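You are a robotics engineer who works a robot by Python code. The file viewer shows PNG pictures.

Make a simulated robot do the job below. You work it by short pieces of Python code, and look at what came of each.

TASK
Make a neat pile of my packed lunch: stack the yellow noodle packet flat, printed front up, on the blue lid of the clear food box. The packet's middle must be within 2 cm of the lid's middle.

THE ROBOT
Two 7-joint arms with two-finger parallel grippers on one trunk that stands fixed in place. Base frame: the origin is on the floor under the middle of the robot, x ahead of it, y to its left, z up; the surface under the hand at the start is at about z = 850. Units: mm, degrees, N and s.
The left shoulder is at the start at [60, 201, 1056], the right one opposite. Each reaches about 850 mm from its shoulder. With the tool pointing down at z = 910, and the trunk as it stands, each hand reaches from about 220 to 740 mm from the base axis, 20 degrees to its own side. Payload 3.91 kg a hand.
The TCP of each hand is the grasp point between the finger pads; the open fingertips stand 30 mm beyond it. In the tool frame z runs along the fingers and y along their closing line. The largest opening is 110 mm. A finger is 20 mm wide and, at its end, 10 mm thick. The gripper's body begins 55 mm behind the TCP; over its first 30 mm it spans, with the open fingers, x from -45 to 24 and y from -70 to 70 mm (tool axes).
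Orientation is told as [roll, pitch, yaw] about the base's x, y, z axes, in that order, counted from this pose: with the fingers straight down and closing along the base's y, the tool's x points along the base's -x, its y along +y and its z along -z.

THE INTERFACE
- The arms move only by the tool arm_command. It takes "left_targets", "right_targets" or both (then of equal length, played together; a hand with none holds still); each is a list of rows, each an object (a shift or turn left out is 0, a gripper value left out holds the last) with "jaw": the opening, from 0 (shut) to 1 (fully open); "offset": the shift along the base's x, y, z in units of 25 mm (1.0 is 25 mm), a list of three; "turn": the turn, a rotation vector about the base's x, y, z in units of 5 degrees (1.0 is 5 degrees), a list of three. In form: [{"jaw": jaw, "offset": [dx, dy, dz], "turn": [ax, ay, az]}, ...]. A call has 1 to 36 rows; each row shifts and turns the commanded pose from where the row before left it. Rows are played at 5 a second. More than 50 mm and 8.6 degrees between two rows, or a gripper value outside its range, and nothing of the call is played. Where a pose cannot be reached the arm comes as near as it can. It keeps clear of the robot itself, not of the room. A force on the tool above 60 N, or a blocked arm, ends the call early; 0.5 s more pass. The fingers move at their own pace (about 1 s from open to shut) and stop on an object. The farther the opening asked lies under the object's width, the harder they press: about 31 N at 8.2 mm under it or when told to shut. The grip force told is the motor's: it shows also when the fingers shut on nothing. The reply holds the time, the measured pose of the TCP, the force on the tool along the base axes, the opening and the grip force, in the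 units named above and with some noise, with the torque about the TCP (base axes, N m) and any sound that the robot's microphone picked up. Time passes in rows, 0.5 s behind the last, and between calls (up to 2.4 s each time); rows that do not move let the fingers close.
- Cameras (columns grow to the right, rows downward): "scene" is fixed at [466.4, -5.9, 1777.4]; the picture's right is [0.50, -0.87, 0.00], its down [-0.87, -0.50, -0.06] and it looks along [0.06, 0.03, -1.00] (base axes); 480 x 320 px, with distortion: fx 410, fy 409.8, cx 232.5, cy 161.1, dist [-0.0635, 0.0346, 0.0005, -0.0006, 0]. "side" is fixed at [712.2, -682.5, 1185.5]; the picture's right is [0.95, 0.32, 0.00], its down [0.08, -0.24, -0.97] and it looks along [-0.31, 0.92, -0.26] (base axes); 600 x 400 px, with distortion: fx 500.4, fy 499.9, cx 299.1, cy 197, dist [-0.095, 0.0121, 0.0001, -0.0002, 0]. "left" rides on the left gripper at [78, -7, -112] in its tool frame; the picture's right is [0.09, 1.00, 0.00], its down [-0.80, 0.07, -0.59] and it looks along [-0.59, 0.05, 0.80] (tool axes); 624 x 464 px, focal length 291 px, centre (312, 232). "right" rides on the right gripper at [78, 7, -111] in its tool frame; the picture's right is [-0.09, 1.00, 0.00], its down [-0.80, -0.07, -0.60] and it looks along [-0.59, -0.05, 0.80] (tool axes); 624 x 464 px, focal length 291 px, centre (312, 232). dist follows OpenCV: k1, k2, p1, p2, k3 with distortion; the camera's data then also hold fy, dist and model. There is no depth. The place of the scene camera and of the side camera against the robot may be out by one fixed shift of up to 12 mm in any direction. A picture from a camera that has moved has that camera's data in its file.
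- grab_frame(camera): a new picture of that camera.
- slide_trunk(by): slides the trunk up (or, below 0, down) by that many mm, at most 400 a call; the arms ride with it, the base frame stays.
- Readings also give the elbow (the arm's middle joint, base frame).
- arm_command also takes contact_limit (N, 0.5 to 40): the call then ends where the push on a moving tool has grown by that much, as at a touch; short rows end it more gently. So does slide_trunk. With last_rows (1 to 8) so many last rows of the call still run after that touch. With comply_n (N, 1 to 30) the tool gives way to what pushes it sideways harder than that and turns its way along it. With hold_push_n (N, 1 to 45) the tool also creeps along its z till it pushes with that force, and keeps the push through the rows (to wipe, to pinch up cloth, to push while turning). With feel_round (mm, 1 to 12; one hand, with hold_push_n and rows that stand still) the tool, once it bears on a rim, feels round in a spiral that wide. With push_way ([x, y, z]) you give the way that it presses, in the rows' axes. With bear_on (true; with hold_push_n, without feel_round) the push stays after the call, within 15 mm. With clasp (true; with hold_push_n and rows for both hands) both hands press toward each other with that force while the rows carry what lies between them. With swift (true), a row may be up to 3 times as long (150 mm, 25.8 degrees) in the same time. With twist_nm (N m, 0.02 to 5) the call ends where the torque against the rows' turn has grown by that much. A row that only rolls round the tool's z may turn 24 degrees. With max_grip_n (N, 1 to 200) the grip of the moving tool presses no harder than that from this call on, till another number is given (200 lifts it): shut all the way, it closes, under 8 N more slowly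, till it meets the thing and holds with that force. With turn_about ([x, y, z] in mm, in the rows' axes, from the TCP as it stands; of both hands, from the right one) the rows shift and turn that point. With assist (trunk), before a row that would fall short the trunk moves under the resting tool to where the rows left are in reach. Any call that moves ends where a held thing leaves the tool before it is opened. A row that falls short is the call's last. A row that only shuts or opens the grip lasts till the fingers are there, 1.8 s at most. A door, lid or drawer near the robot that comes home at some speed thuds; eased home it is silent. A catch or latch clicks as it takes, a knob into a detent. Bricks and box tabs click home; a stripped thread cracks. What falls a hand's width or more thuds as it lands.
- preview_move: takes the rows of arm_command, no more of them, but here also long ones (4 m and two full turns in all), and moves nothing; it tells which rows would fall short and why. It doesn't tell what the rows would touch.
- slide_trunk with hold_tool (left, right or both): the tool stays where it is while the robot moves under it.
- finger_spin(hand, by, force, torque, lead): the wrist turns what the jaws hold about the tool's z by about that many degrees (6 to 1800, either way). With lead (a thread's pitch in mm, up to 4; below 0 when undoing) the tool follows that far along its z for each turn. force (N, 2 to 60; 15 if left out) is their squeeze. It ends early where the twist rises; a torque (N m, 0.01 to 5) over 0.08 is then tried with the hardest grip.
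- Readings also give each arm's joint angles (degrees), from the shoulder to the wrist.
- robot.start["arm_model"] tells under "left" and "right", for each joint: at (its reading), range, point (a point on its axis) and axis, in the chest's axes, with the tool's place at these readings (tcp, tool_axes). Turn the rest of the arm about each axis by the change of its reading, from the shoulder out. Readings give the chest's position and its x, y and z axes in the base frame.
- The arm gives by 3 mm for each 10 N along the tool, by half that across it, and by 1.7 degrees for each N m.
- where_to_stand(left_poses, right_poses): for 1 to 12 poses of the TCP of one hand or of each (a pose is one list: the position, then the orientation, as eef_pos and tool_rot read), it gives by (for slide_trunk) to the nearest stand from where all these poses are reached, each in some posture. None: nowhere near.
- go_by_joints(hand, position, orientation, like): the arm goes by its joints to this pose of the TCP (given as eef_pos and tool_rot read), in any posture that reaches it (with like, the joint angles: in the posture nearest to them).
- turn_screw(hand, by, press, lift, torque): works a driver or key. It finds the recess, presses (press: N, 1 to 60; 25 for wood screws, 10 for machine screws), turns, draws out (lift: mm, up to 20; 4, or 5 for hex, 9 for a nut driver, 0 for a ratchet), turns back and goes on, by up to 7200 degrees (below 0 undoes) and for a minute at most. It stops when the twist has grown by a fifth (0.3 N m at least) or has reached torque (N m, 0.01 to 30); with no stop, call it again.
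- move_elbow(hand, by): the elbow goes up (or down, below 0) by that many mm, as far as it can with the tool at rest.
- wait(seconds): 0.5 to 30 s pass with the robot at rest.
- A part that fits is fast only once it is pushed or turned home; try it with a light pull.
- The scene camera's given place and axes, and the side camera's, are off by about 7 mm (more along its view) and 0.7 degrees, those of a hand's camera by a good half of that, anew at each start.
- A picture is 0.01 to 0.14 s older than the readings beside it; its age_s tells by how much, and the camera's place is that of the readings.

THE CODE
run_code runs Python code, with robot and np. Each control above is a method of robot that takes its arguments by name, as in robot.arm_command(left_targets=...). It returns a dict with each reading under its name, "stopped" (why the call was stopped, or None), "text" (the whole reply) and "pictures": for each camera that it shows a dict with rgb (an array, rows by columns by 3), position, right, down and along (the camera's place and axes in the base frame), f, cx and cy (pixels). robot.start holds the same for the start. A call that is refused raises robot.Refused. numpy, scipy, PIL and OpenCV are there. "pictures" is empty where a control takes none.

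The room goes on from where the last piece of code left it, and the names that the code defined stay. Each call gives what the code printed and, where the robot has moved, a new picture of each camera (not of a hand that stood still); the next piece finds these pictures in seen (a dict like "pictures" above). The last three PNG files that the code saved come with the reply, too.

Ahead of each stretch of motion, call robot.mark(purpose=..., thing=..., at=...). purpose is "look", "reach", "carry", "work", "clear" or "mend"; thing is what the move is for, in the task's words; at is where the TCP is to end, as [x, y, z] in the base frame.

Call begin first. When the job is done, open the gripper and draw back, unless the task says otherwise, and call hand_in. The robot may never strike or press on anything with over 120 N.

Request:
begin()

```text
The code runs in /workdir/runs/start0.
time_s: 0.0
left_eef_pos: [516.2, 272.4, 1075.2]
left_tool_rot: [-0.1, 0.0, 0.0]
left_ft_force: [0.2, 1.1, 0.0]
left_torque: [-0.03, -0.03, 0.01]
left_opening: 109.9
left_finger_force: 0.1
left_joint angles: [-1.8, 26.2, -0.4, 76.1, -20.3, 78.9, 5.5]
left_elbow: [209.0, 300.4, 1345.8]
right_eef_pos: [474.6, -161.9, 1129.7]
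right_tool_rot: [0.0, 0.1, 0.0]
right_ft_force: [-0.2, 0.4, 0.3]
right_torque: [0.02, 0.02, 0.04]
right_opening: 110.2
right_finger_force: 0.0
right_joint angles: [-22.4, 22.0, -6.5, 79.9, -16.9, 84.2, 18.8]
right_elbow: [179.9, -264.0, 1369.9]
trunk travel left (down, up): [-500.0, 90.0]
chest position: [2.1, -0.7, 1056.5]
chest axes: [[1.0, 0.0, -0.002], [0.0, 1.0, -0.0003], [0.002, 0.0003, 1.0]]
at 0 s; pictures: scene, right, left, side
```

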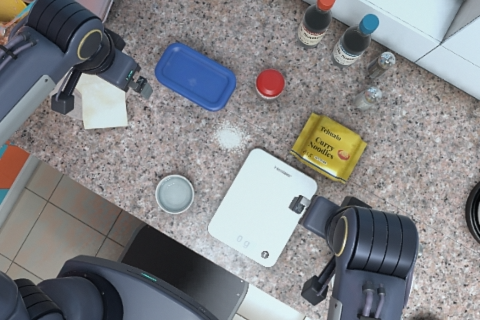

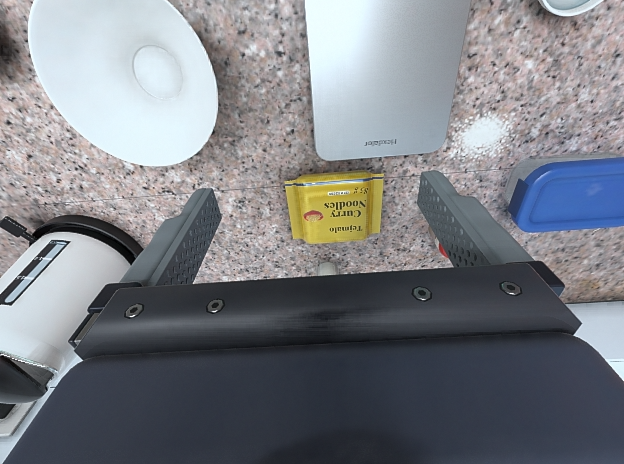

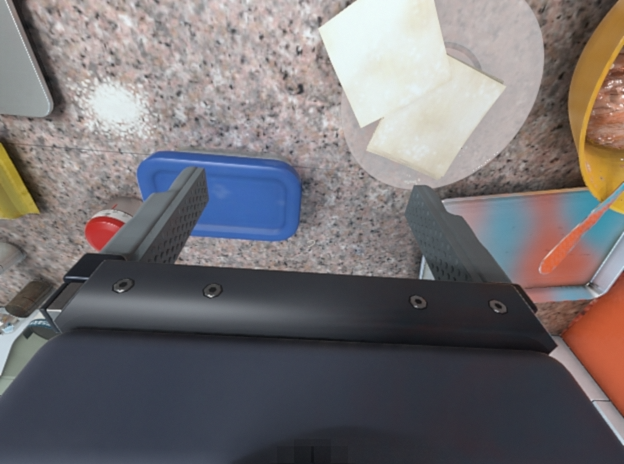

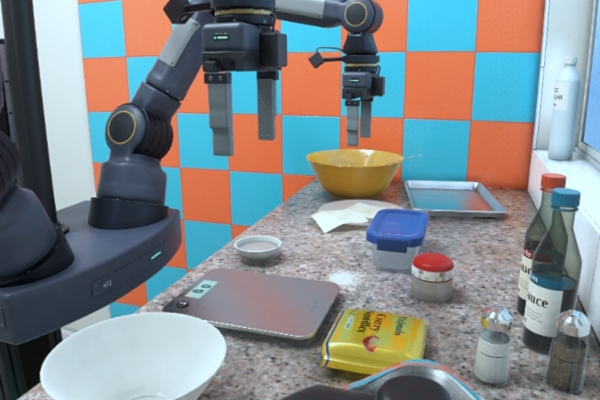

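```python
from PIL import Image
import cv2
S=robot.start
print(S.keys())
P=S['pictures']
for k,v in P.items():
    print(k,{a:(b if a!='rgb' else b.shape) for a,b in v.items()})
def crop(pic,box,s,name):
    im=Image.fromarray(pic['rgb']).crop(box)
    im=im.resize((im.width*s,im.height*s),Image.BICUBIC); im.save(name)
crop(P['scene'],(140,20,400,220),5,'a.png')
crop(P['side'],(300,180,600,400),4,'b.png')
crop(P['right'],(260,130,420,290),6,'c.png')
```

```text
dict_keys(['stopped', 'text', 'time_s', 'left_eef_pos', 'left_tool_rot', 'left_ft_force', 'left_torque', 'left_opening', 'left_finger_force', 'left_joint angles', 'left_elbow', 'right_eef_pos', 'right_tool_rot', 'right_ft_force', 'right_torque', 'right_opening', 'right_finger_force', 'right_joint angles', 'right_elbow', 'trunk travel left (down, up)', 'chest position', 'chest axes', 'pictures', 'arm_model'])
scene {'position': array([ 466.4,   -5.9, 1777.4]), 'right': array([ 0.4966, -0.868 ,  0.    ]), 'down': array([-0.8662, -0.4956, -0.0634]), 'along': array([ 0.055 ,  0.0315, -0.998 ]), 'f': 410.0, 'cx': 232.5, 'cy': 161.1, 'fy': 409.8, 'dist': array([-0.0635,  0.0346,  0.0005, -0.0006,  0.    ]), 'model': 'radial', 'age_s': 0.058, 'rgb': (320, 480, 3)}
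right {'position': array([ 395.4, -157.2, 1240.4]), 'right': array([8.89e-02, 9.96e-01, 1.00e-04]), 'down': array([ 0.8017, -0.0717,  0.5935]), 'along': array([ 0.5912, -0.0526, -0.8048]), 'f': 291.1, 'cx': 312.0, 'cy': 232.0, 'age_s': 0.027, 'rgb': (464, 624, 3)}
left {'position': array([ 438.2,  265.5, 1189.4]), 'right': array([-0.0886,  0.996 , -0.0013]), 'down': array([0.8012, 0.0721, 0.594 ]), 'along': array([ 0.5917,  0.0516, -0.8045]), 'f': 291.1, 'cx': 312.0, 'cy': 232.0, 'age_s': 0.027, 'rgb': (464, 624, 3)}
side {'position': array([ 712.2, -682.5, 1185.5]), 'right': array([0.9486, 0.3166, 0.    ]), 'down': array([ 0.081 , -0.2427, -0.9667]), 'along': array([-0.306 ,  0.917 , -0.2558]), 'f': 500.4, 'cx': 299.1, 'cy': 197.0, 'fy': 499.9, 'dist': array([-0.095 ,  0.0121,  0.0001, -0.0002,  0.    ]), 'model': 'radial', 'age_s': 0.064, 'rgb': (400, 600, 3)}
at 0 s; pictures: a.png, b.png, c.png
```

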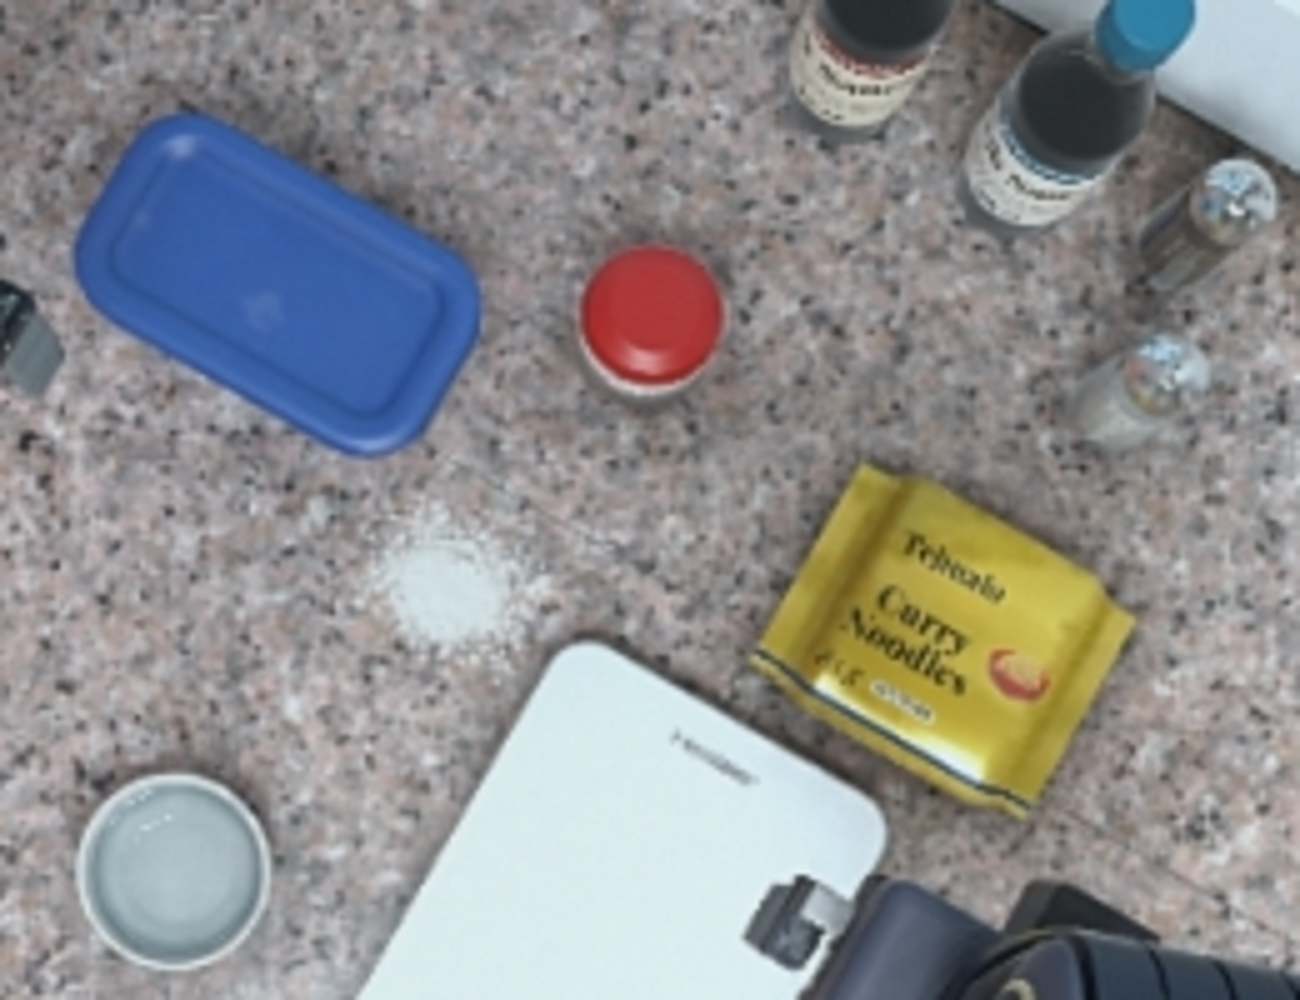

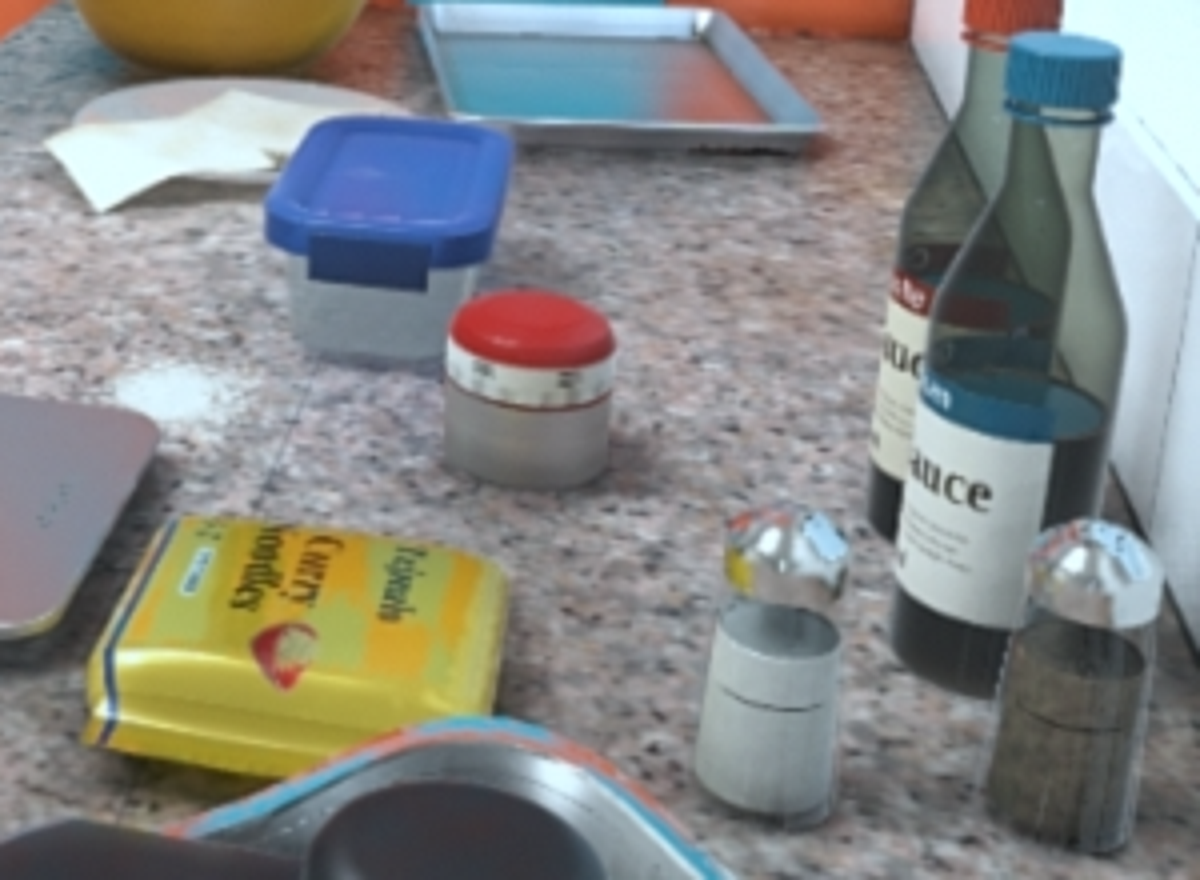

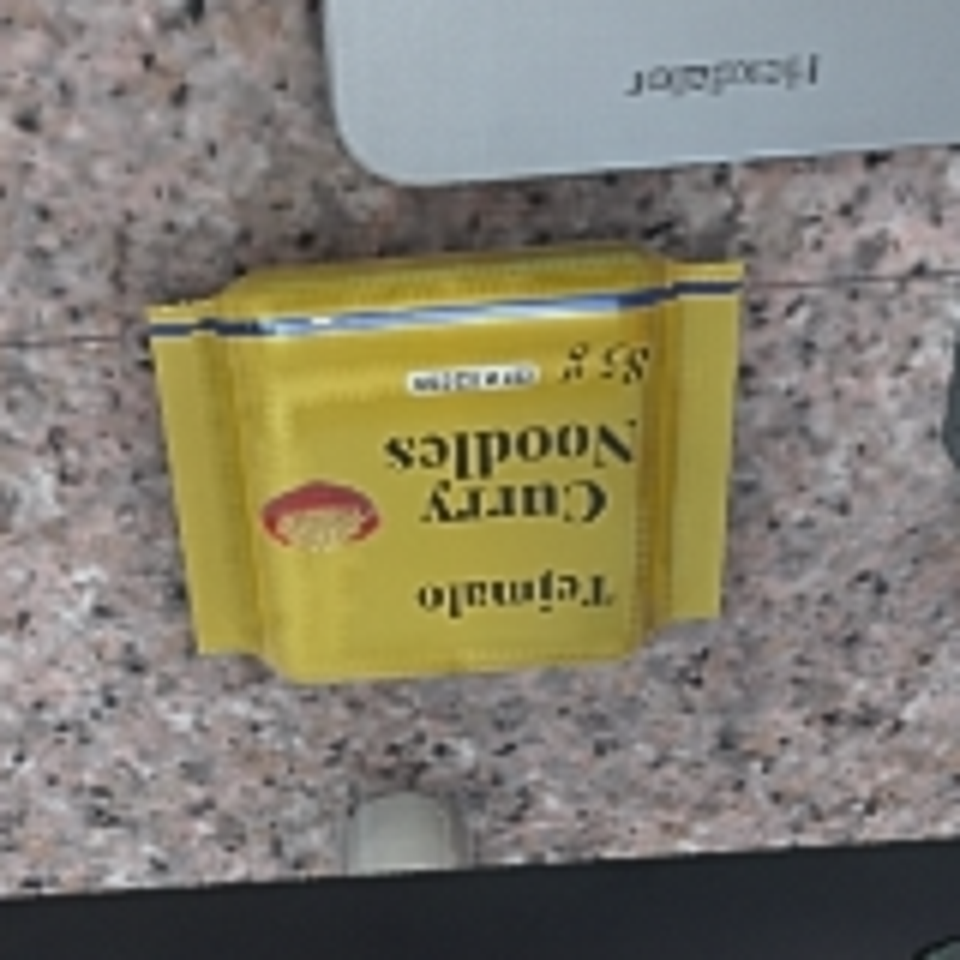

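```python
def ray(pic,u,v):
    f=pic['f'];fy=pic.get('fy',f)
    if 'dist' in pic:
        K=np.array([[f,0,pic['cx']],[0,fy,pic['cy']],[0,0,1.]])
        x,y=cv2.undistortPoints(np.array([[[u,v]]],float),K,np.array(pic['dist'],float))[0,0]
    else: x,y=(u-pic['cx'])/f,(v-pic['cy'])/fy
    d=x*np.array(pic['right'])+y*np.array(pic['down'])+np.array(pic['along'])
    return np.array(pic['position'],float),d/np.linalg.norm(d)
def onz(pic,u,v,z):
    o,d=ray(pic,u,v); return o+d*(z-o[2])/d[2]
def tri(*obs):
    A=np.zeros((3,3));b=np.zeros(3);R=[]
    for pic,u,v in obs:
        o,d=ray(pic,u,v);M=np.eye(3)-np.outer(d,d);A+=M;b+=M@o;R.append((o,M))
    p=np.linalg.solve(A,b)
    return p.round(1),[round(float(np.linalg.norm(M@(p-o))),1) for o,M in R]
def proj(pic,p):
    q=np.array(p,float)-pic['position']
    c=np.array([q@pic['right'],q@pic['down'],q@pic['along']])
    x,y=c[0]/c[2],c[1]/c[2]
    if 'dist' in pic:
        k1,k2,p1,p2,k3=pic['dist'];r=x*x+y*y;s=1+k1*r+k2*r*r+k3*r**3
        x,y=x*s+2*p1*x*y+p2*(r+2*x*x),y*s+p1*(r+2*y*y)+2*p2*x*y
    return np.array([pic['f']*x+pic['cx'],pic.get('fy',pic['f'])*y+pic['cy']])
sc=lambda x,y:(P['scene'],140+(x+.5)/5-.5,20+(y+.5)/5-.5)
sd=lambda x,y:(P['side'],300+(x+.5)/4-.5,180+(y+.5)/4-.5)
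rt=lambda x,y:(P['right'],260+(x+.5)/6-.5,130+(y+.5)/6-.5)
print('fin near-left',tri(sc(752,660),rt(744,262)))
print('fin near-right',tri(sc(1027,817),rt(148,307),sd(85,742)))
print('fin near-right',tri(sc(1027,817),rt(148,307)))
print('fin far-right',tri(sc(1135,620),rt(200,655)))
print('fin far-left',tri(sc(865,463),rt(720,616)))
print('bowl logo',tri(sc(1018,675),rt(321,517),sd(286,655)))
print('bowl logo',tri(sc(1018,675),rt(321,517)),tri(rt(321,517),sd(286,655)),tri(sc(1018,675),sd(286,655)))
print('label',tri(sc(903,701),rt(473,378),sd(198,570)))
print('flour',tri(sc(445,590),(P['right'],482,134),(P['left'],113,104),sd(175,392)))
print('flour',tri((P['right'],482,134),(P['left'],113,104)))
print('red',tri(sc(652,310),sd(531,320)))
print('lid',tri(sc(278,282),sd(392,175),(P['left'],220,200)))
crop(P['left'],(70,130,330,270),5,'a.png')
crop(P['right'],(424,110,624,260),5,'b.png')
```

```text
fin near-left (array([596.9, -73.7, 840.3]), [8.5, 8.5])
fin near-right (array([ 587.2, -216.7,  863.4]), [12.2, 8.4, 5.0])
fin near-right (array([ 605. , -226.1,  813.1]), [5.6, 5.6])
fin far-right (array([ 708.5, -223. ,  832.3]), [4.2, 4.2])
fin far-left (array([704.4, -74.5, 841.1]), [7.5, 7.5])
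bowl logo (array([ 637.7, -179.7,  879.8]), [12.0, 6.6, 6.7])
bowl logo (array([ 654.4, -183.5,  847.3]), [5.6, 5.6]) (array([ 630.9, -176.8,  878.5]), [0.6, 0.6]) (array([ 640.1, -183.4,  884.7]), [8.7, 8.7])
label (array([ 602.2, -140.9,  880.5]), [12.0, 7.2, 5.9])
flour (array([544.1,  56.4, 849.6]), [15.5, 3.9, 10.3, 2.1])
flour (array([536.1,  55.9, 853. ]), [3.0, 3.0])
red (array([692.3,  34.9, 909.9]), [10.8, 10.8])
lid (array([618. , 179.2, 911.4]), [15.5, 7.6, 8.6])
at 0 s; pictures: a.png, b.png
```

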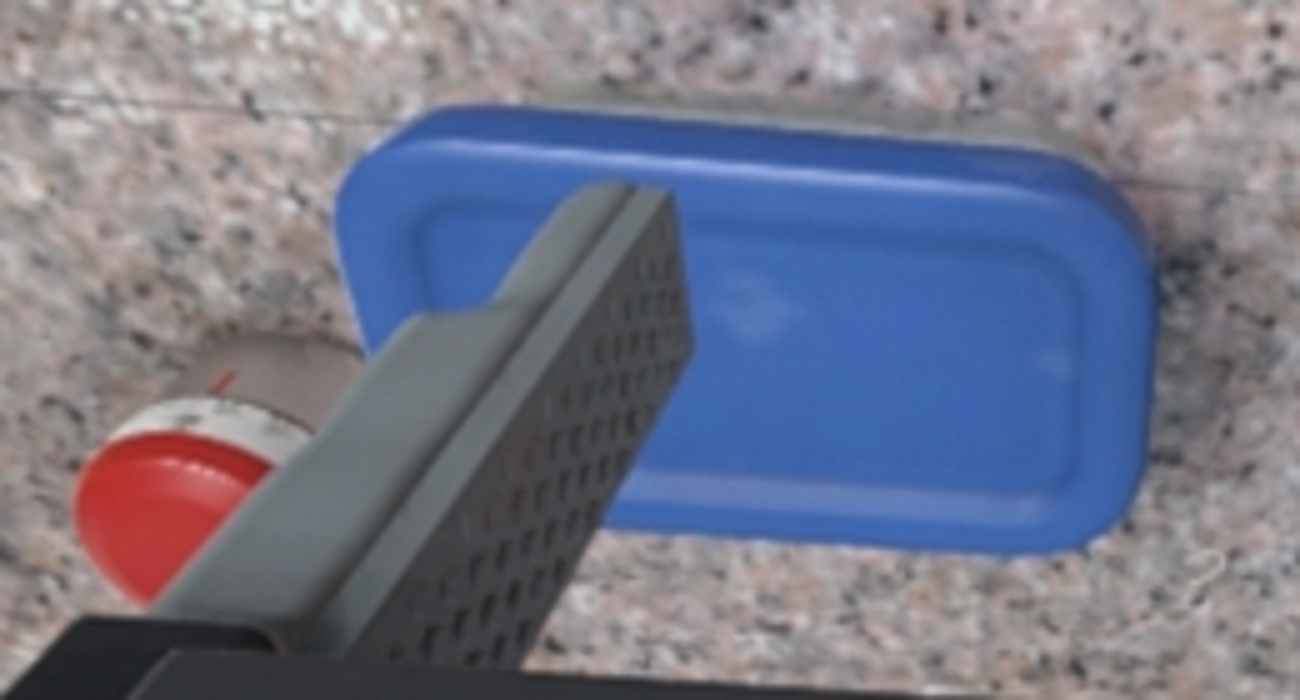

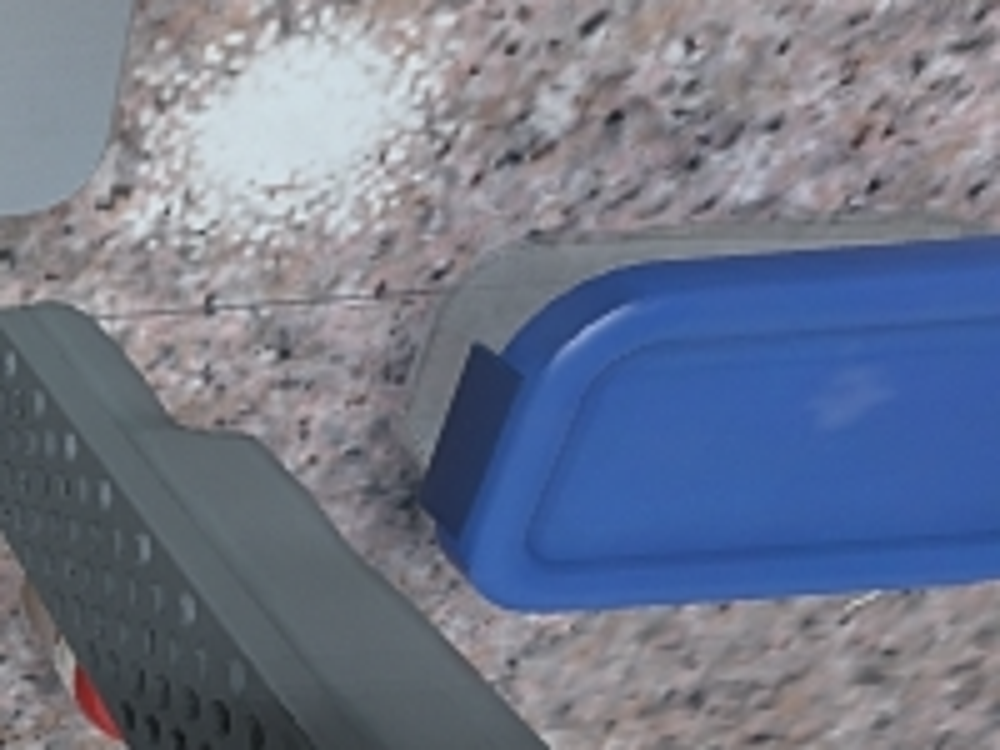

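```python
lf=lambda x,y:(P['left'],70+(x+.5)/5-.5,130+(y+.5)/5-.5)
r2=lambda x,y:(P['right'],424+(x+.5)/5-.5,110+(y+.5)/5-.5)
print('smudge',tri(lf(755,305),r2(850,397)),tri(lf(755,305),r2(850,397),sd(360,190)))
for z in (860,865,870):
    c=[onz(*rt(*p),z) for p in [(744,262),(148,307),(200,655),(720,616)]]
    print(z,np.round(c,1).tolist(),[round(np.linalg.norm(c[i]-c[(i+1)%4]),1) for i in range(4)],np.mean(c,0))
    c=[onz(*sc(*p),z) for p in [(752,660),(1027,817),(1135,620),(865,463)]]
    print(z,np.round(c,1).tolist(),[round(np.linalg.norm(c[i]-c[(i+1)%4]),1) for i in range(4)],np.mean(c,0))
for z in (865,870,875):
    print('scale',z,[onz(*rt(*p),z).round(1) for p in [(420,186),(950,146)]])
crop(P['side'],(140,240,440,390),4,'a.png')
crop(P['right'],(270,0,624,190),4,'b.png')
crop(P['left'],(0,0,260,240),4,'c.png')
```

```text
smudge (array([598.3, 180.5, 912.4]), [2.1, 2.1]) (array([598.8, 180.1, 907.6]), [0.7, 5.2, 4.8])
860 [[581.1, -72.1, 860.0], [580.1, -213.6, 860.0], [685.8, -214.7, 860.0], [685.1, -72.7, 860.0]] [np.float64(141.5), np.float64(105.7), np.float64(142.0), np.float64(104.0)] [ 633.03676606 -143.29798907  860.        ]
860 [[599.8, -78.5, 860.0], [599.7, -220.8, 860.0], [702.3, -220.8, 860.0], [703.7, -79.4, 860.0]] [np.float64(142.2), np.float64(102.6), np.float64(141.4), np.float64(103.9)] [ 651.350297   -149.87220625  860.        ]
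865 [[578.6, -73.2, 865.0], [577.7, -212.9, 865.0], [682.0, -213.9, 865.0], [681.3, -73.8, 865.0]] [np.float64(139.7), np.float64(104.3), np.float64(140.1), np.float64(102.7)] [ 629.91325441 -143.48071792  865.        ]
865 [[599.0, -78.1, 865.0], [599.0, -219.6, 865.0], [701.0, -219.6, 865.0], [702.4, -79.0, 865.0]] [np.float64(141.4), np.float64(102.0), np.float64(140.6), np.float64(103.3)] [ 650.34228361 -149.08753105  865.        ]
870 [[576.2, -74.4, 870.0], [575.3, -212.2, 870.0], [678.2, -213.2, 870.0], [677.5, -75.0, 870.0]] [np.float64(137.8), np.float64(102.9), np.float64(138.2), np.float64(101.3)] [ 626.78974276 -143.66344677  870.        ]
870 [[598.3, -77.8, 870.0], [598.2, -218.4, 870.0], [699.7, -218.4, 870.0], [701.1, -78.6, 870.0]] [np.float64(140.7), np.float64(101.5), np.float64(139.8), np.float64(102.8)] [ 649.33427022 -148.30285585  870.        ]
scale 865 [array([ 553.4, -147.3,  865. ]), array([554.5, -29.1, 865. ])]
scale 870 [array([ 551.2, -147.4,  870. ]), array([552.4, -30.8, 870. ])]
scale 875 [array([ 549.1, -147.5,  875. ]), array([550.2, -32.5, 875. ])]
at 0 s; pictures: a.png, b.png, c.png
```

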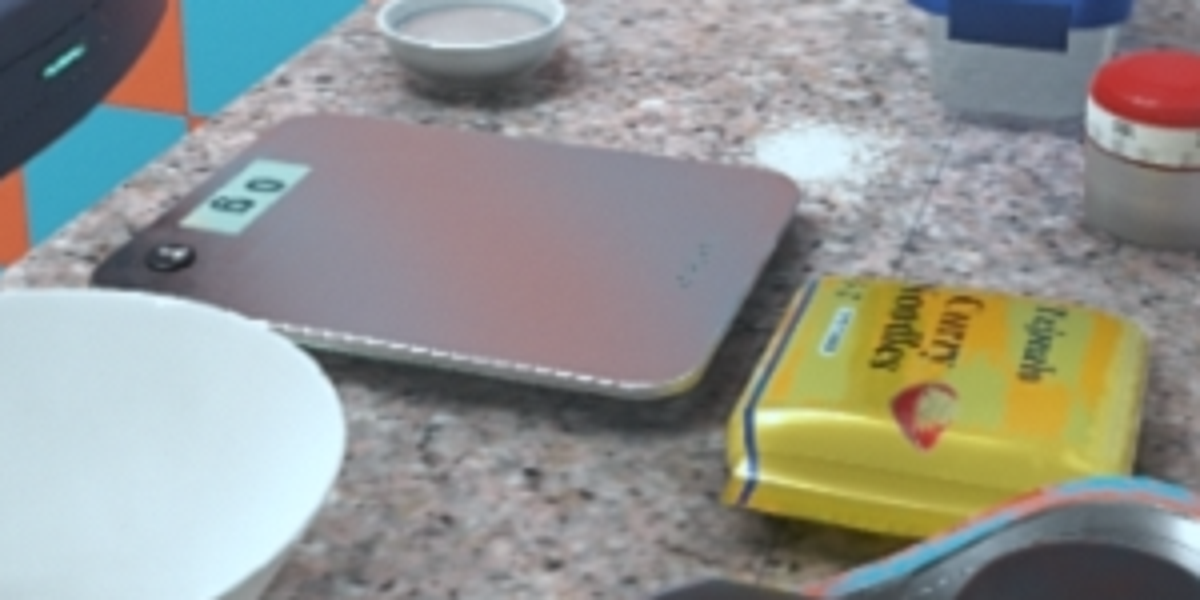

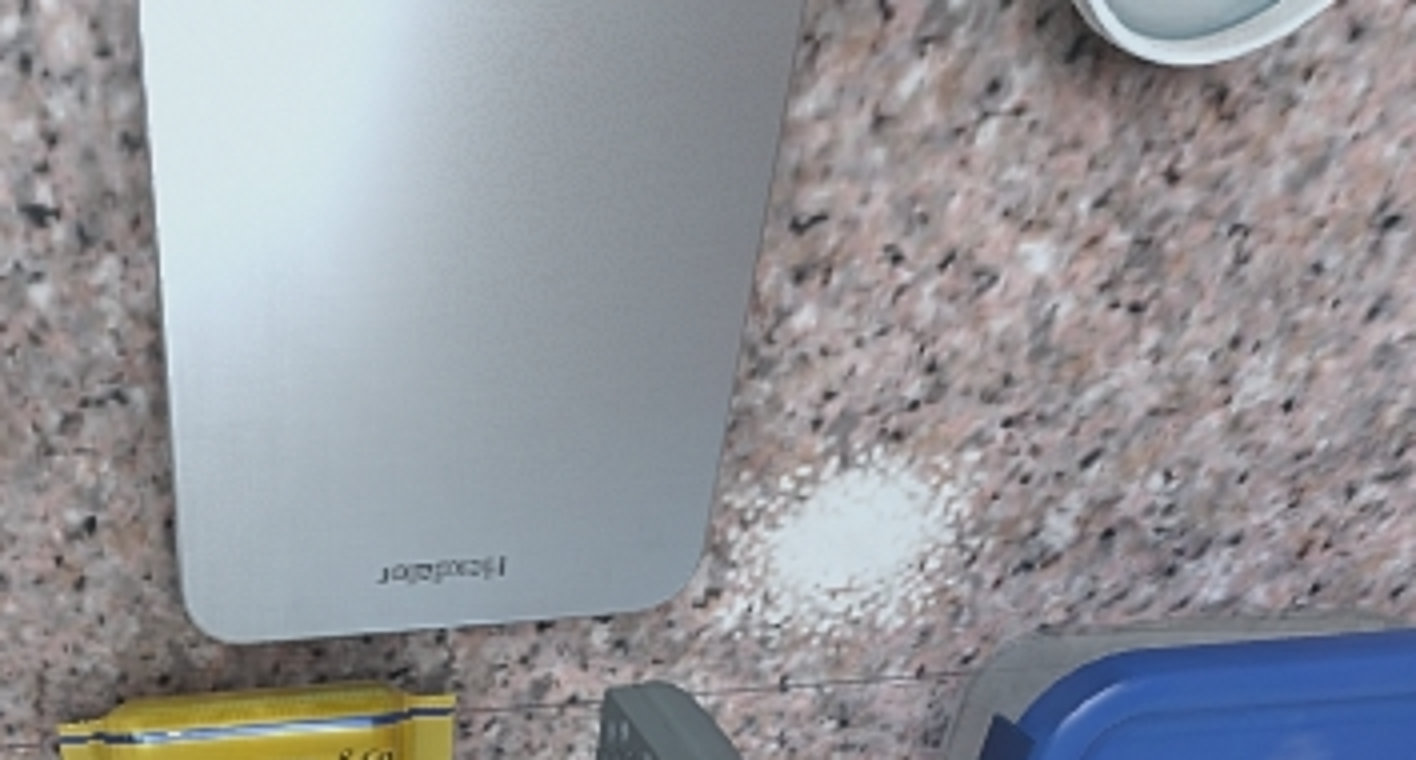

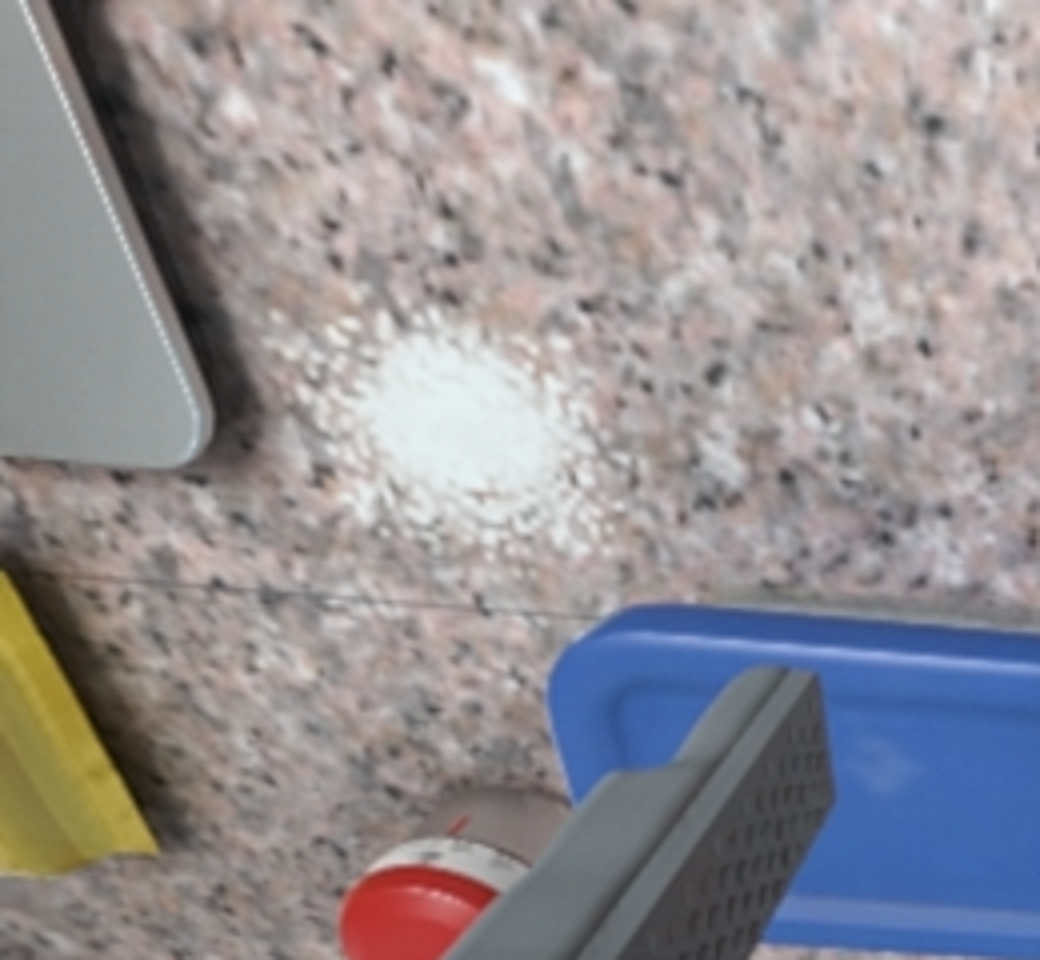

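```python
import pprint
pprint.pprint(S['arm_model'])
for hand in ('right','left'):
    for yaw in (90,-90):
        for poses in ([[630,-143,883,0,0,yaw]],[[612,182,945,0,0,yaw]],[[630,-143,883,0,0,yaw],[630,-143,990,0,0,yaw],[612,182,990,0,0,yaw],[612,182,945,0,0,yaw]]):
            try:
                r=robot.where_to_stand(**{hand+'_poses':poses})
                print(hand,yaw,len(poses),poses[0][:3],r['text'])
            except Exception as e: print(hand,yaw,e)
```

```text
{'left': {'at': [-1.75, 26.15, -0.43, 76.14, -20.26, 78.85, 5.51],
          'axis': [[-0.0019, 0.3427, 0.9395],
                   [0.0313, 0.939, -0.3424],
                   [-0.4389, -0.2949, -0.8488],
                   [0.0246, 0.9403, -0.3394],
                   [-0.9772, 0.0942, 0.1903],
                   [0.0961, 0.9954, 0.0005],
                   [-0.0031, -0.0002, 1.0]],
          'point': [[58.2, 146.0, -150.8],
                    [57.9, 201.1, 0.4],
                    [102.4, 231.0, 86.5],
                    [206.2, 300.8, 287.3],
                    [303.8, 291.4, 268.3],
                    [511.1, 271.4, 227.9],
                    [511.3, 271.4, 157.9]],
          'range': [[-129.0, 129.0],
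                    [-84.0, 118.0],
                    [-147.0, 147.0],
                    [2.0, 152.0],
                    [-164.0, 164.0],
                    [-115.0, 115.0],
                    [-172.0, 172.0]],
          'slides': [False, False, False, False, False, False, False],
          'tcp': [511.8, 271.5, 22.9],
          'tool_axes': [[-1.0, 0.0, -0.0031],
                        [0.0, 1.0, 0.0002],
                        [0.0031, 0.0002, -1.0]]},
 'right': {'at': [-22.43, 22.02, -6.54, 79.91, -16.87, 84.19, 18.84],
           'axis': [[0.0019, 0.3431, -0.9393],
                    [-0.3822, 0.8682, 0.3164],
                    [0.3447, -0.1838, 0.9206],
                    [-0.282, 0.9151, 0.2883],
                    [0.9419, 0.3213, -0.0983],
                    [-0.3229, 0.9464, -0.0005],
                    [0.003, 0.0005, -1.0]],
           'point': [[58.2, -146.4, -150.9],
                     [57.9, -201.7, 0.3],
                     [92.8, -220.3, 93.6],
                     [174.4, -263.8, 311.4],
                     [268.4, -231.7, 301.6],
                     [468.3, -163.6, 280.8],
                     [468.5, -163.5, 210.8]],
           'range': [[-129.0, 129.0],
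                     [-84.0, 118.0],
                     [-147.0, 147.0],
                     [2.0, 152.0],
                     [-164.0, 164.0],
                     [-115.0, 115.0],
                     [-172.0, 172.0]],
           'slides': [False, False, False, False, False, False, False],
           'tcp': [468.9, -163.5, 75.8],
           'tool_axes': [[-1.0, 0.0, -0.003],
                         [0.0, 1.0, 0.0005],
                         [0.003, 0.0005, -1.0]]}}
right 90 1 [630, -143, 883] by: 0.0
right 90 1 [612, 182, 945] by: None
right 90 4 [630, -143, 883] by: None
right -90 1 [630, -143, 883] by: 0.0
right -90 1 [612, 182, 945] by: None
right -90 4 [630, -143, 883] by: None
left 90 1 [630, -143, 883] by: None
left 90 1 [612, 182, 945] by: 0.0
left 90 4 [630, -143, 883] by: None
left -90 1 [630, -143, 883] by: None
left -90 1 [612, 182, 945] by: 0.0
left -90 4 [630, -143, 883] by: None
at 0 s; pictures: scene, side
```

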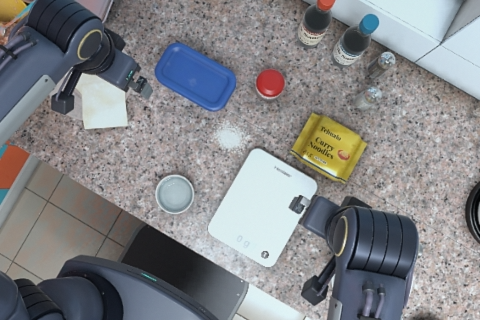

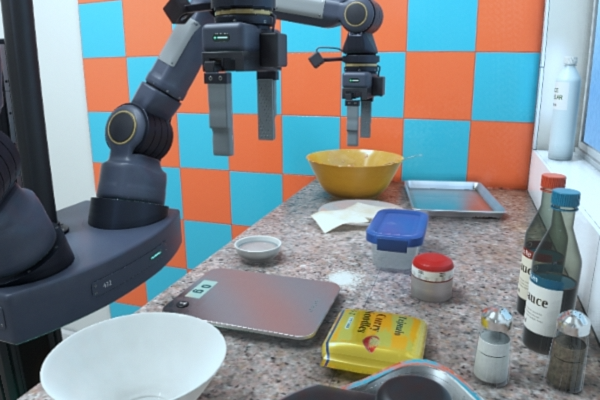

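```python
from scipy.spatial.transform import Rotation as Rot
R0=np.diag([-1.,1,-1])
def Rt(rpy): return Rot.from_euler('xyz',rpy,degrees=True).as_matrix()@R0
for th in (15,20,25,30,35):
    poses=[[630,-152,884,0,th,-90],[630,-152,990,0,th,-90],[614,173,985,0,th,-90],[614,173,945,0,th,-90]]
    print(th,robot.where_to_stand(right_poses=poses)['text'])
pic=P['right'];p=np.array(S['right_eef_pos']);R=Rt(S['right_tool_rot'])
from PIL import ImageDraw
def overlay(pic,box,s,lines,name):
    im=Image.fromarray(pic['rgb']).crop(box); im=im.resize((im.width*s,im.height*s),Image.BICUBIC)
    d=ImageDraw.Draw(im)
    for L,c in lines:
        uv=[tuple((proj(pic,q)-box[:2]+.5)*s-.5) for q in L]
        d.line(uv,fill=c,width=1)
    im.save(name)
L=[([p+R@np.array(q) for q in [(10,s*55,-30),(10,s*55,30),(-10,s*55,30),(-10,s*55,-30)]],'red') for s in (1,-1)]
overlay(pic,(120,160,260,300),8,L,'a.png')
overlay(pic,(400,150,540,290),8,L,'b.png')
```

```text
15 by: None
20 by: None
25 by: None
30 by: None
35 by: None
at 0 s; pictures: scene, side, a.png, b.png
```

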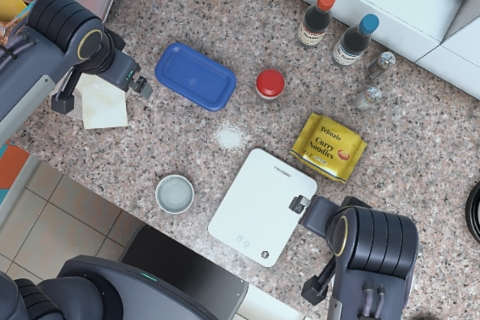

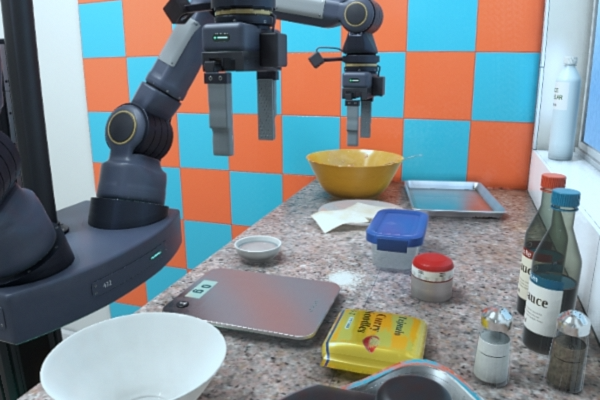

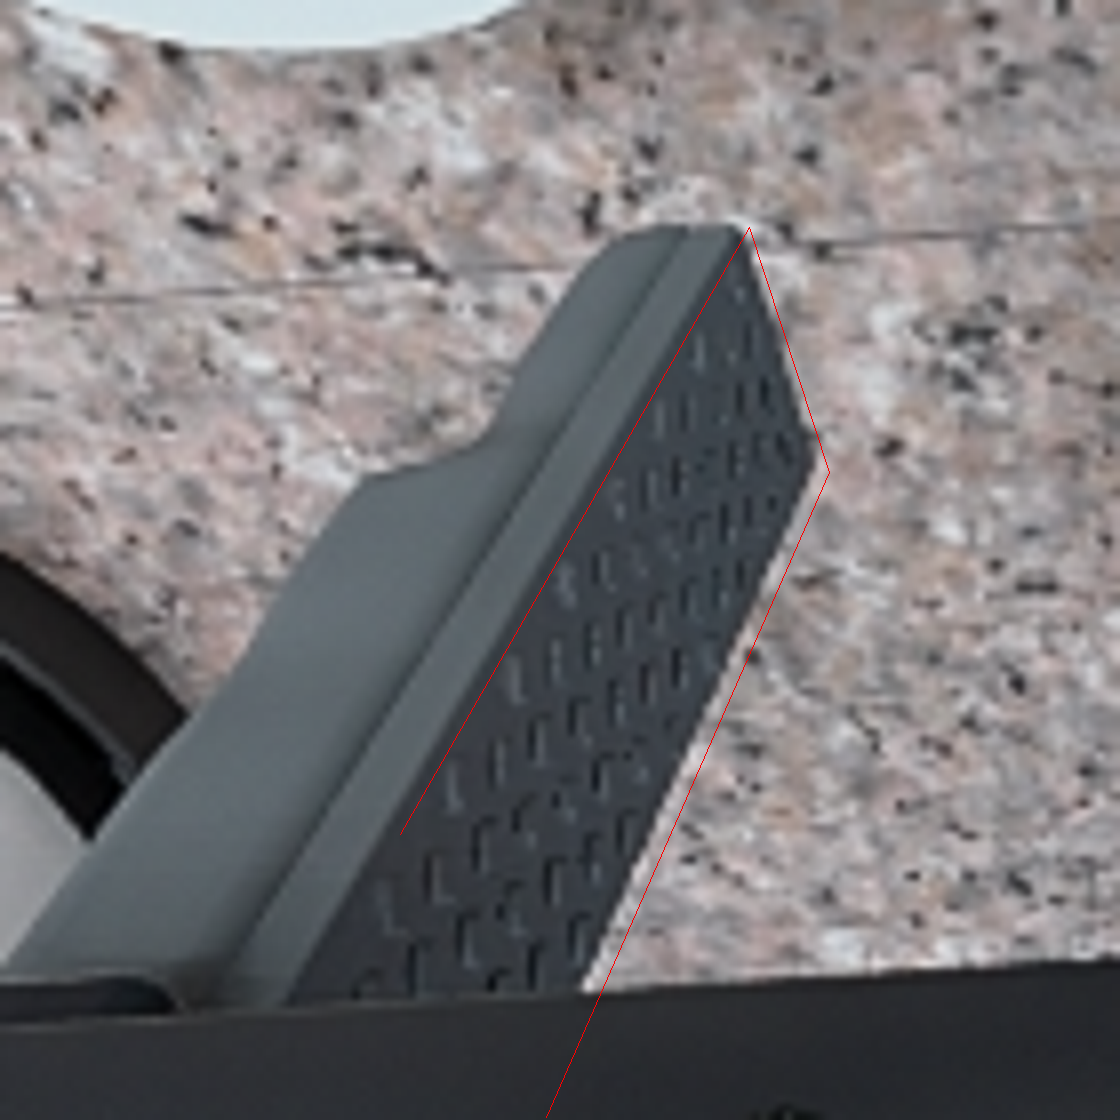

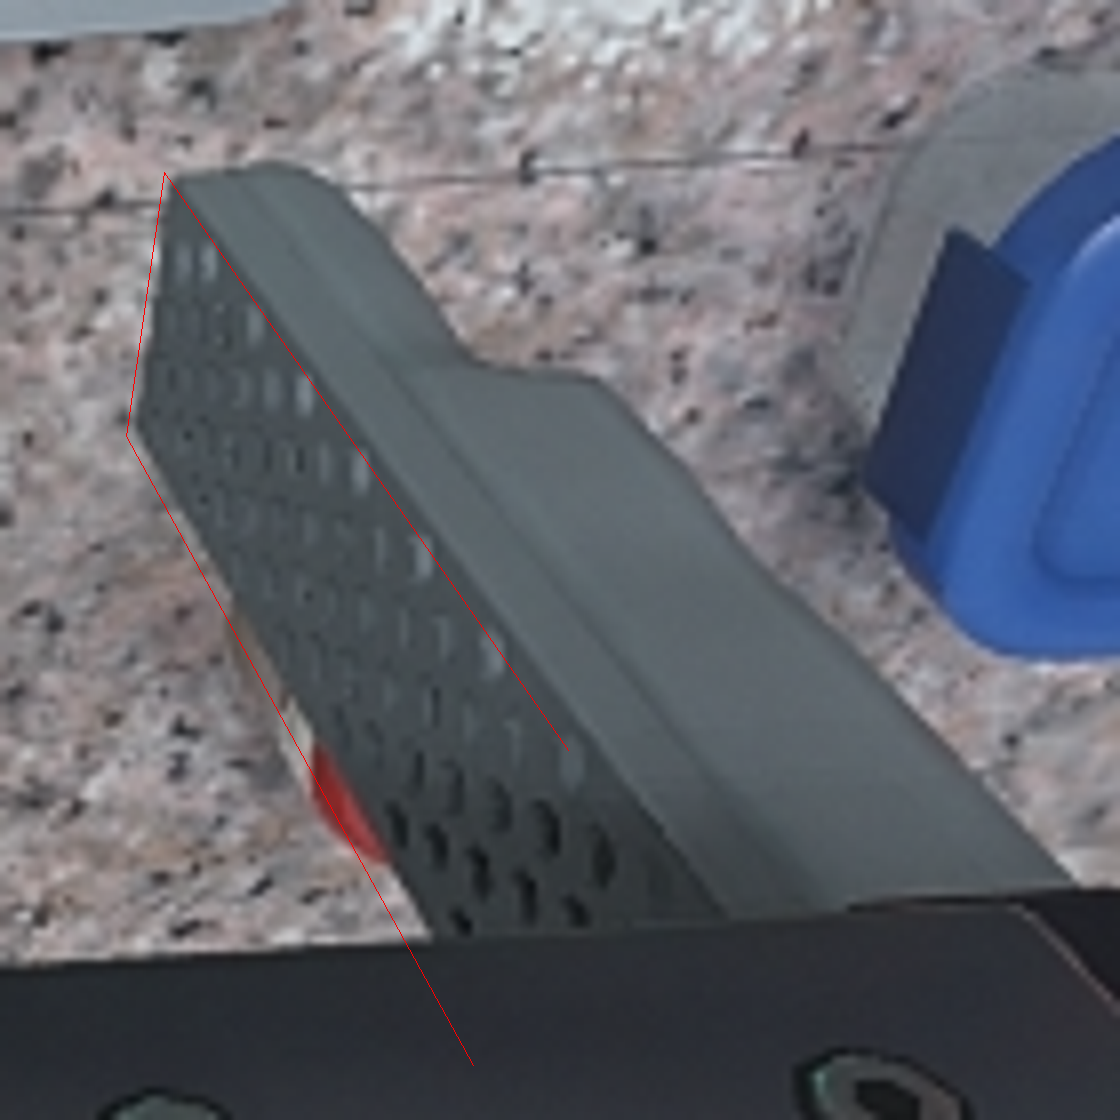

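```python
def longrows(p0,R0_,wps,jaw=None):
    rows=[]
    for p1,rpy in wps:
        R1=Rt(rpy); rv=Rot.from_matrix(R1@R0_.T).as_rotvec(degrees=True)
        rows.append({'offset':((np.array(p1)-p0)/25).tolist(),'turn':(rv/5).tolist()})
        p0=np.array(p1,float);R0_=R1
    return rows
for th in (20,30,40):
    for yaw in (-90,90):
        t=th if yaw<0 else -th
        wps=[(q,[0,t,yaw]) for q in [[630,-175,925],[630,-152,884],[630,-152,985],[614,173,985],[614,173,945]]]
        r=robot.preview_move(right_targets=longrows(p,R,wps))
        print(th,yaw,r['text'],'\n')
```

```text
20 -90 every row is in reach 

20 90 every row is in reach 

30 -90 every row is in reach 

30 90 every row is in reach 

40 -90 every row is in reach 

40 90 every row is in reach
at 0 s; pictures: scene, side
```

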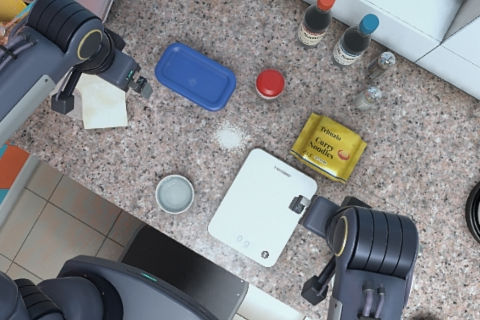

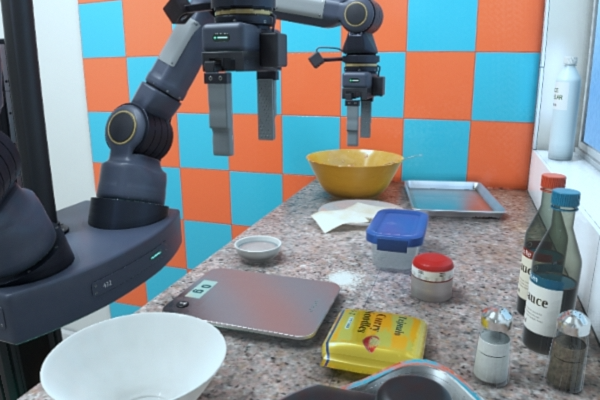

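```python
for th in (0,5,10,15,20,25):
    wps=[(q,[0,th,-90]) for q in [[630,-165,925],[630,-152,884],[630,-152,985],[614,176,985],[614,176,945],[614,150,1040]]]
    r=robot.preview_move(right_targets=longrows(p,R,wps))
    print(th,r['text'],'\n')
for y in (0,50,100,140,173):
    print(y,[robot.where_to_stand(right_poses=[[614,y,945,0,th,-90]])['text'] for th in (0,20,30)])
# lid outline
def lidmask(pic):
    a=pic['rgb'].astype(int)
    m=((a[...,2]-a[...,0]>55)&(a[...,2]-a[...,1]>30)).astype(np.uint8)
    return m
for k,seed in (('scene',(195,76)),('left',(250,200))):
    m=lidmask(P[k]);n,lab=cv2.connectedComponents(m)
    mm=(lab==lab[seed[1],seed[0]]).astype(np.uint8)
    c=max(cv2.findContours(mm,cv2.RETR_EXTERNAL,cv2.CHAIN_APPROX_NONE)[0],key=len)[:,0]
    for z in (905,910):
        W=np.array([onz(P[k],u,v,z)[:2] for u,v in c],np.float32)
        print(k,z,cv2.minAreaRect(W))
print(onz(*sc(260,310),910),onz(*sc(445,590),850))
```

```text
0 right hand would fall short: row 4, 5, 6 (row 4: joint 4 at its end (1 is at the shoulder); short by 60.0 mm and 0.0 degrees; no clear posture reaches the last pose from here; it does with the tool turned by [21.0, -21.0, 0.0] degrees about the base axes; with assist the robot looks for a place from which the rows are in reach) 

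5 right hand would fall short: row 4, 5, 6 (row 4: joint 4 at its end (1 is at the shoulder); short by 42.0 mm and 0.0 degrees; no clear posture reaches the last pose from here; it does with the tool turned by [21.0, -21.0, -2.0] degrees about the base axes; with assist the robot looks for a place from which the rows are in reach) 

10 right hand would fall short: row 4, 5, 6 (row 4: joint 4 at its end (1 is at the shoulder); short by 21.0 mm and 0.0 degrees; the last pose is in reach with the trunk moved by 50.0 mm; with assist the robot looks for a place from which the rows are in reach) 

15 every row is in reach 

20 every row is in reach 

25 every row is in reach 

0 ['by: 0.0', 'by: 0.0', 'by: 0.0']
50 ['by: 0.0', 'by: 0.0', 'by: 0.0']
100 ['by: None', 'by: 0.0', 'by: 0.0']
140 ['by: None', 'by: None', 'by: 0.0']
173 ['by: None', 'by: None', 'by: None']
scene 905 ((634.1839599609375, 183.73561096191406), (173.12420654296875, 101.2608871459961), 89.93051147460938)
scene 910 ((633.2223510742188, 182.6487579345703), (172.13197326660156, 100.6805191040039), 89.93052673339844)
left 905 ((612.4589233398438, 178.39645385742188), (106.31430053710938, 175.94009399414062), 0.07598470896482468)
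left 910 ((609.3952026367188, 179.92782592773438), (104.44513702392578, 172.84690856933594), 0.076009102165699)
[619.43277595 183.10722096 910.        ] [559.63092133  57.69361313 850.        ]
at 0 s; pictures: scene, side
```

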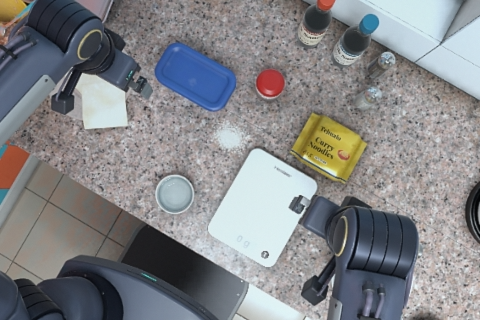

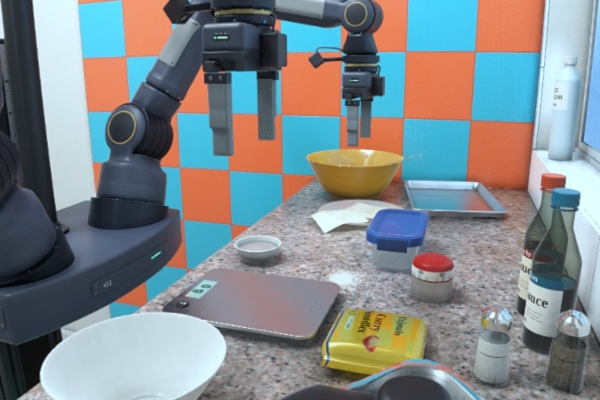

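```python
TH=28
def ease(n):
    t=np.linspace(0,1,n+1); return 0.5-0.5*np.cos(np.pi*t)
def mkrows(pts,Rs,jaws=None):
    rows=[]
    for i in range(1,len(pts)):
        row={'offset':((pts[i]-pts[i-1])/25).tolist(),'turn':(Rot.from_matrix(Rs[i]@Rs[i-1].T).as_rotvec(degrees=True)/5).tolist()}
        if jaws is not None: row['jaw']=float(jaws[i])
        rows.append(row)
    return rows
def bez(C,s):
    from math import comb
    C=np.array(C,float);n=len(C)-1
    return np.array([sum(comb(n,k)*t**k*(1-t)**(n-k)*C[k] for k in range(n+1)) for t in s])
def slerp(Ra,Rb,s):
    rv=Rot.from_matrix(Rb@Ra.T).as_rotvec()
    return [Rot.from_rotvec(rv*t).as_matrix()@Ra for t in s]
Rg=Rt([0,TH,-90]); hover=np.array([630,-160,928.])
s=ease(18)
pts=bez([p,[615,-170,1060],hover],s); Rs=slerp(R,Rg,s)
rows=mkrows(pts,Rs)
print(max(np.linalg.norm(r['turn'])*5 for r in rows),max(np.linalg.norm(r['offset'])*25 for r in rows))
pv=robot.preview_move(right_targets=rows);print(pv['text'])
if 'every row' in pv['text']:
    robot.mark(purpose='reach',thing='yellow noodle packet',at=hover.tolist())
    r=robot.arm_command(right_targets=rows);print(r['text'])
    H=r
```

```text
8.103443872406666 22.336215658791705
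every row is in reach
time_s: 4.7
left_eef_pos: [516.5, 272.1, 1075.5]
left_tool_rot: [-0.1, 0.1, 0.0]
left_ft_force: [0.3, -0.6, -0.3]
left_torque: [-0.03, -0.05, -0.02]
left_opening: 109.9
left_finger_force: 0.0
left_joint angles: [-1.8, 26.1, -0.4, 76.1, -20.2, 78.9, 5.5]
left_elbow: [209.0, 300.4, 1345.8]
right_eef_pos: [629.0, -161.5, 928.9]
right_tool_rot: [-0.1, 27.7, -90.1]
right_ft_force: [-0.3, 0.2, -0.8]
right_torque: [0.0, 0.04, 0.0]
right_opening: 110.2
right_finger_force: 0.0
right_joint angles: [-2.9, 56.0, -13.5, 57.3, 20.1, 69.4, 77.8]
right_elbow: [338.4, -254.7, 1239.9]
right joints allow a turn about the tool's z of: [100.0, -280.0]
trunk travel left (down, up): [-500.0, 90.0]
chest position: [3.4, 0.5, 1056.1]
chest axes: [[1.0, 0.0, -0.0025], [0.0, 1.0, -0.0002], [0.0025, 0.0002, 1.0]]
at 5 s; pictures: scene, right, side
```

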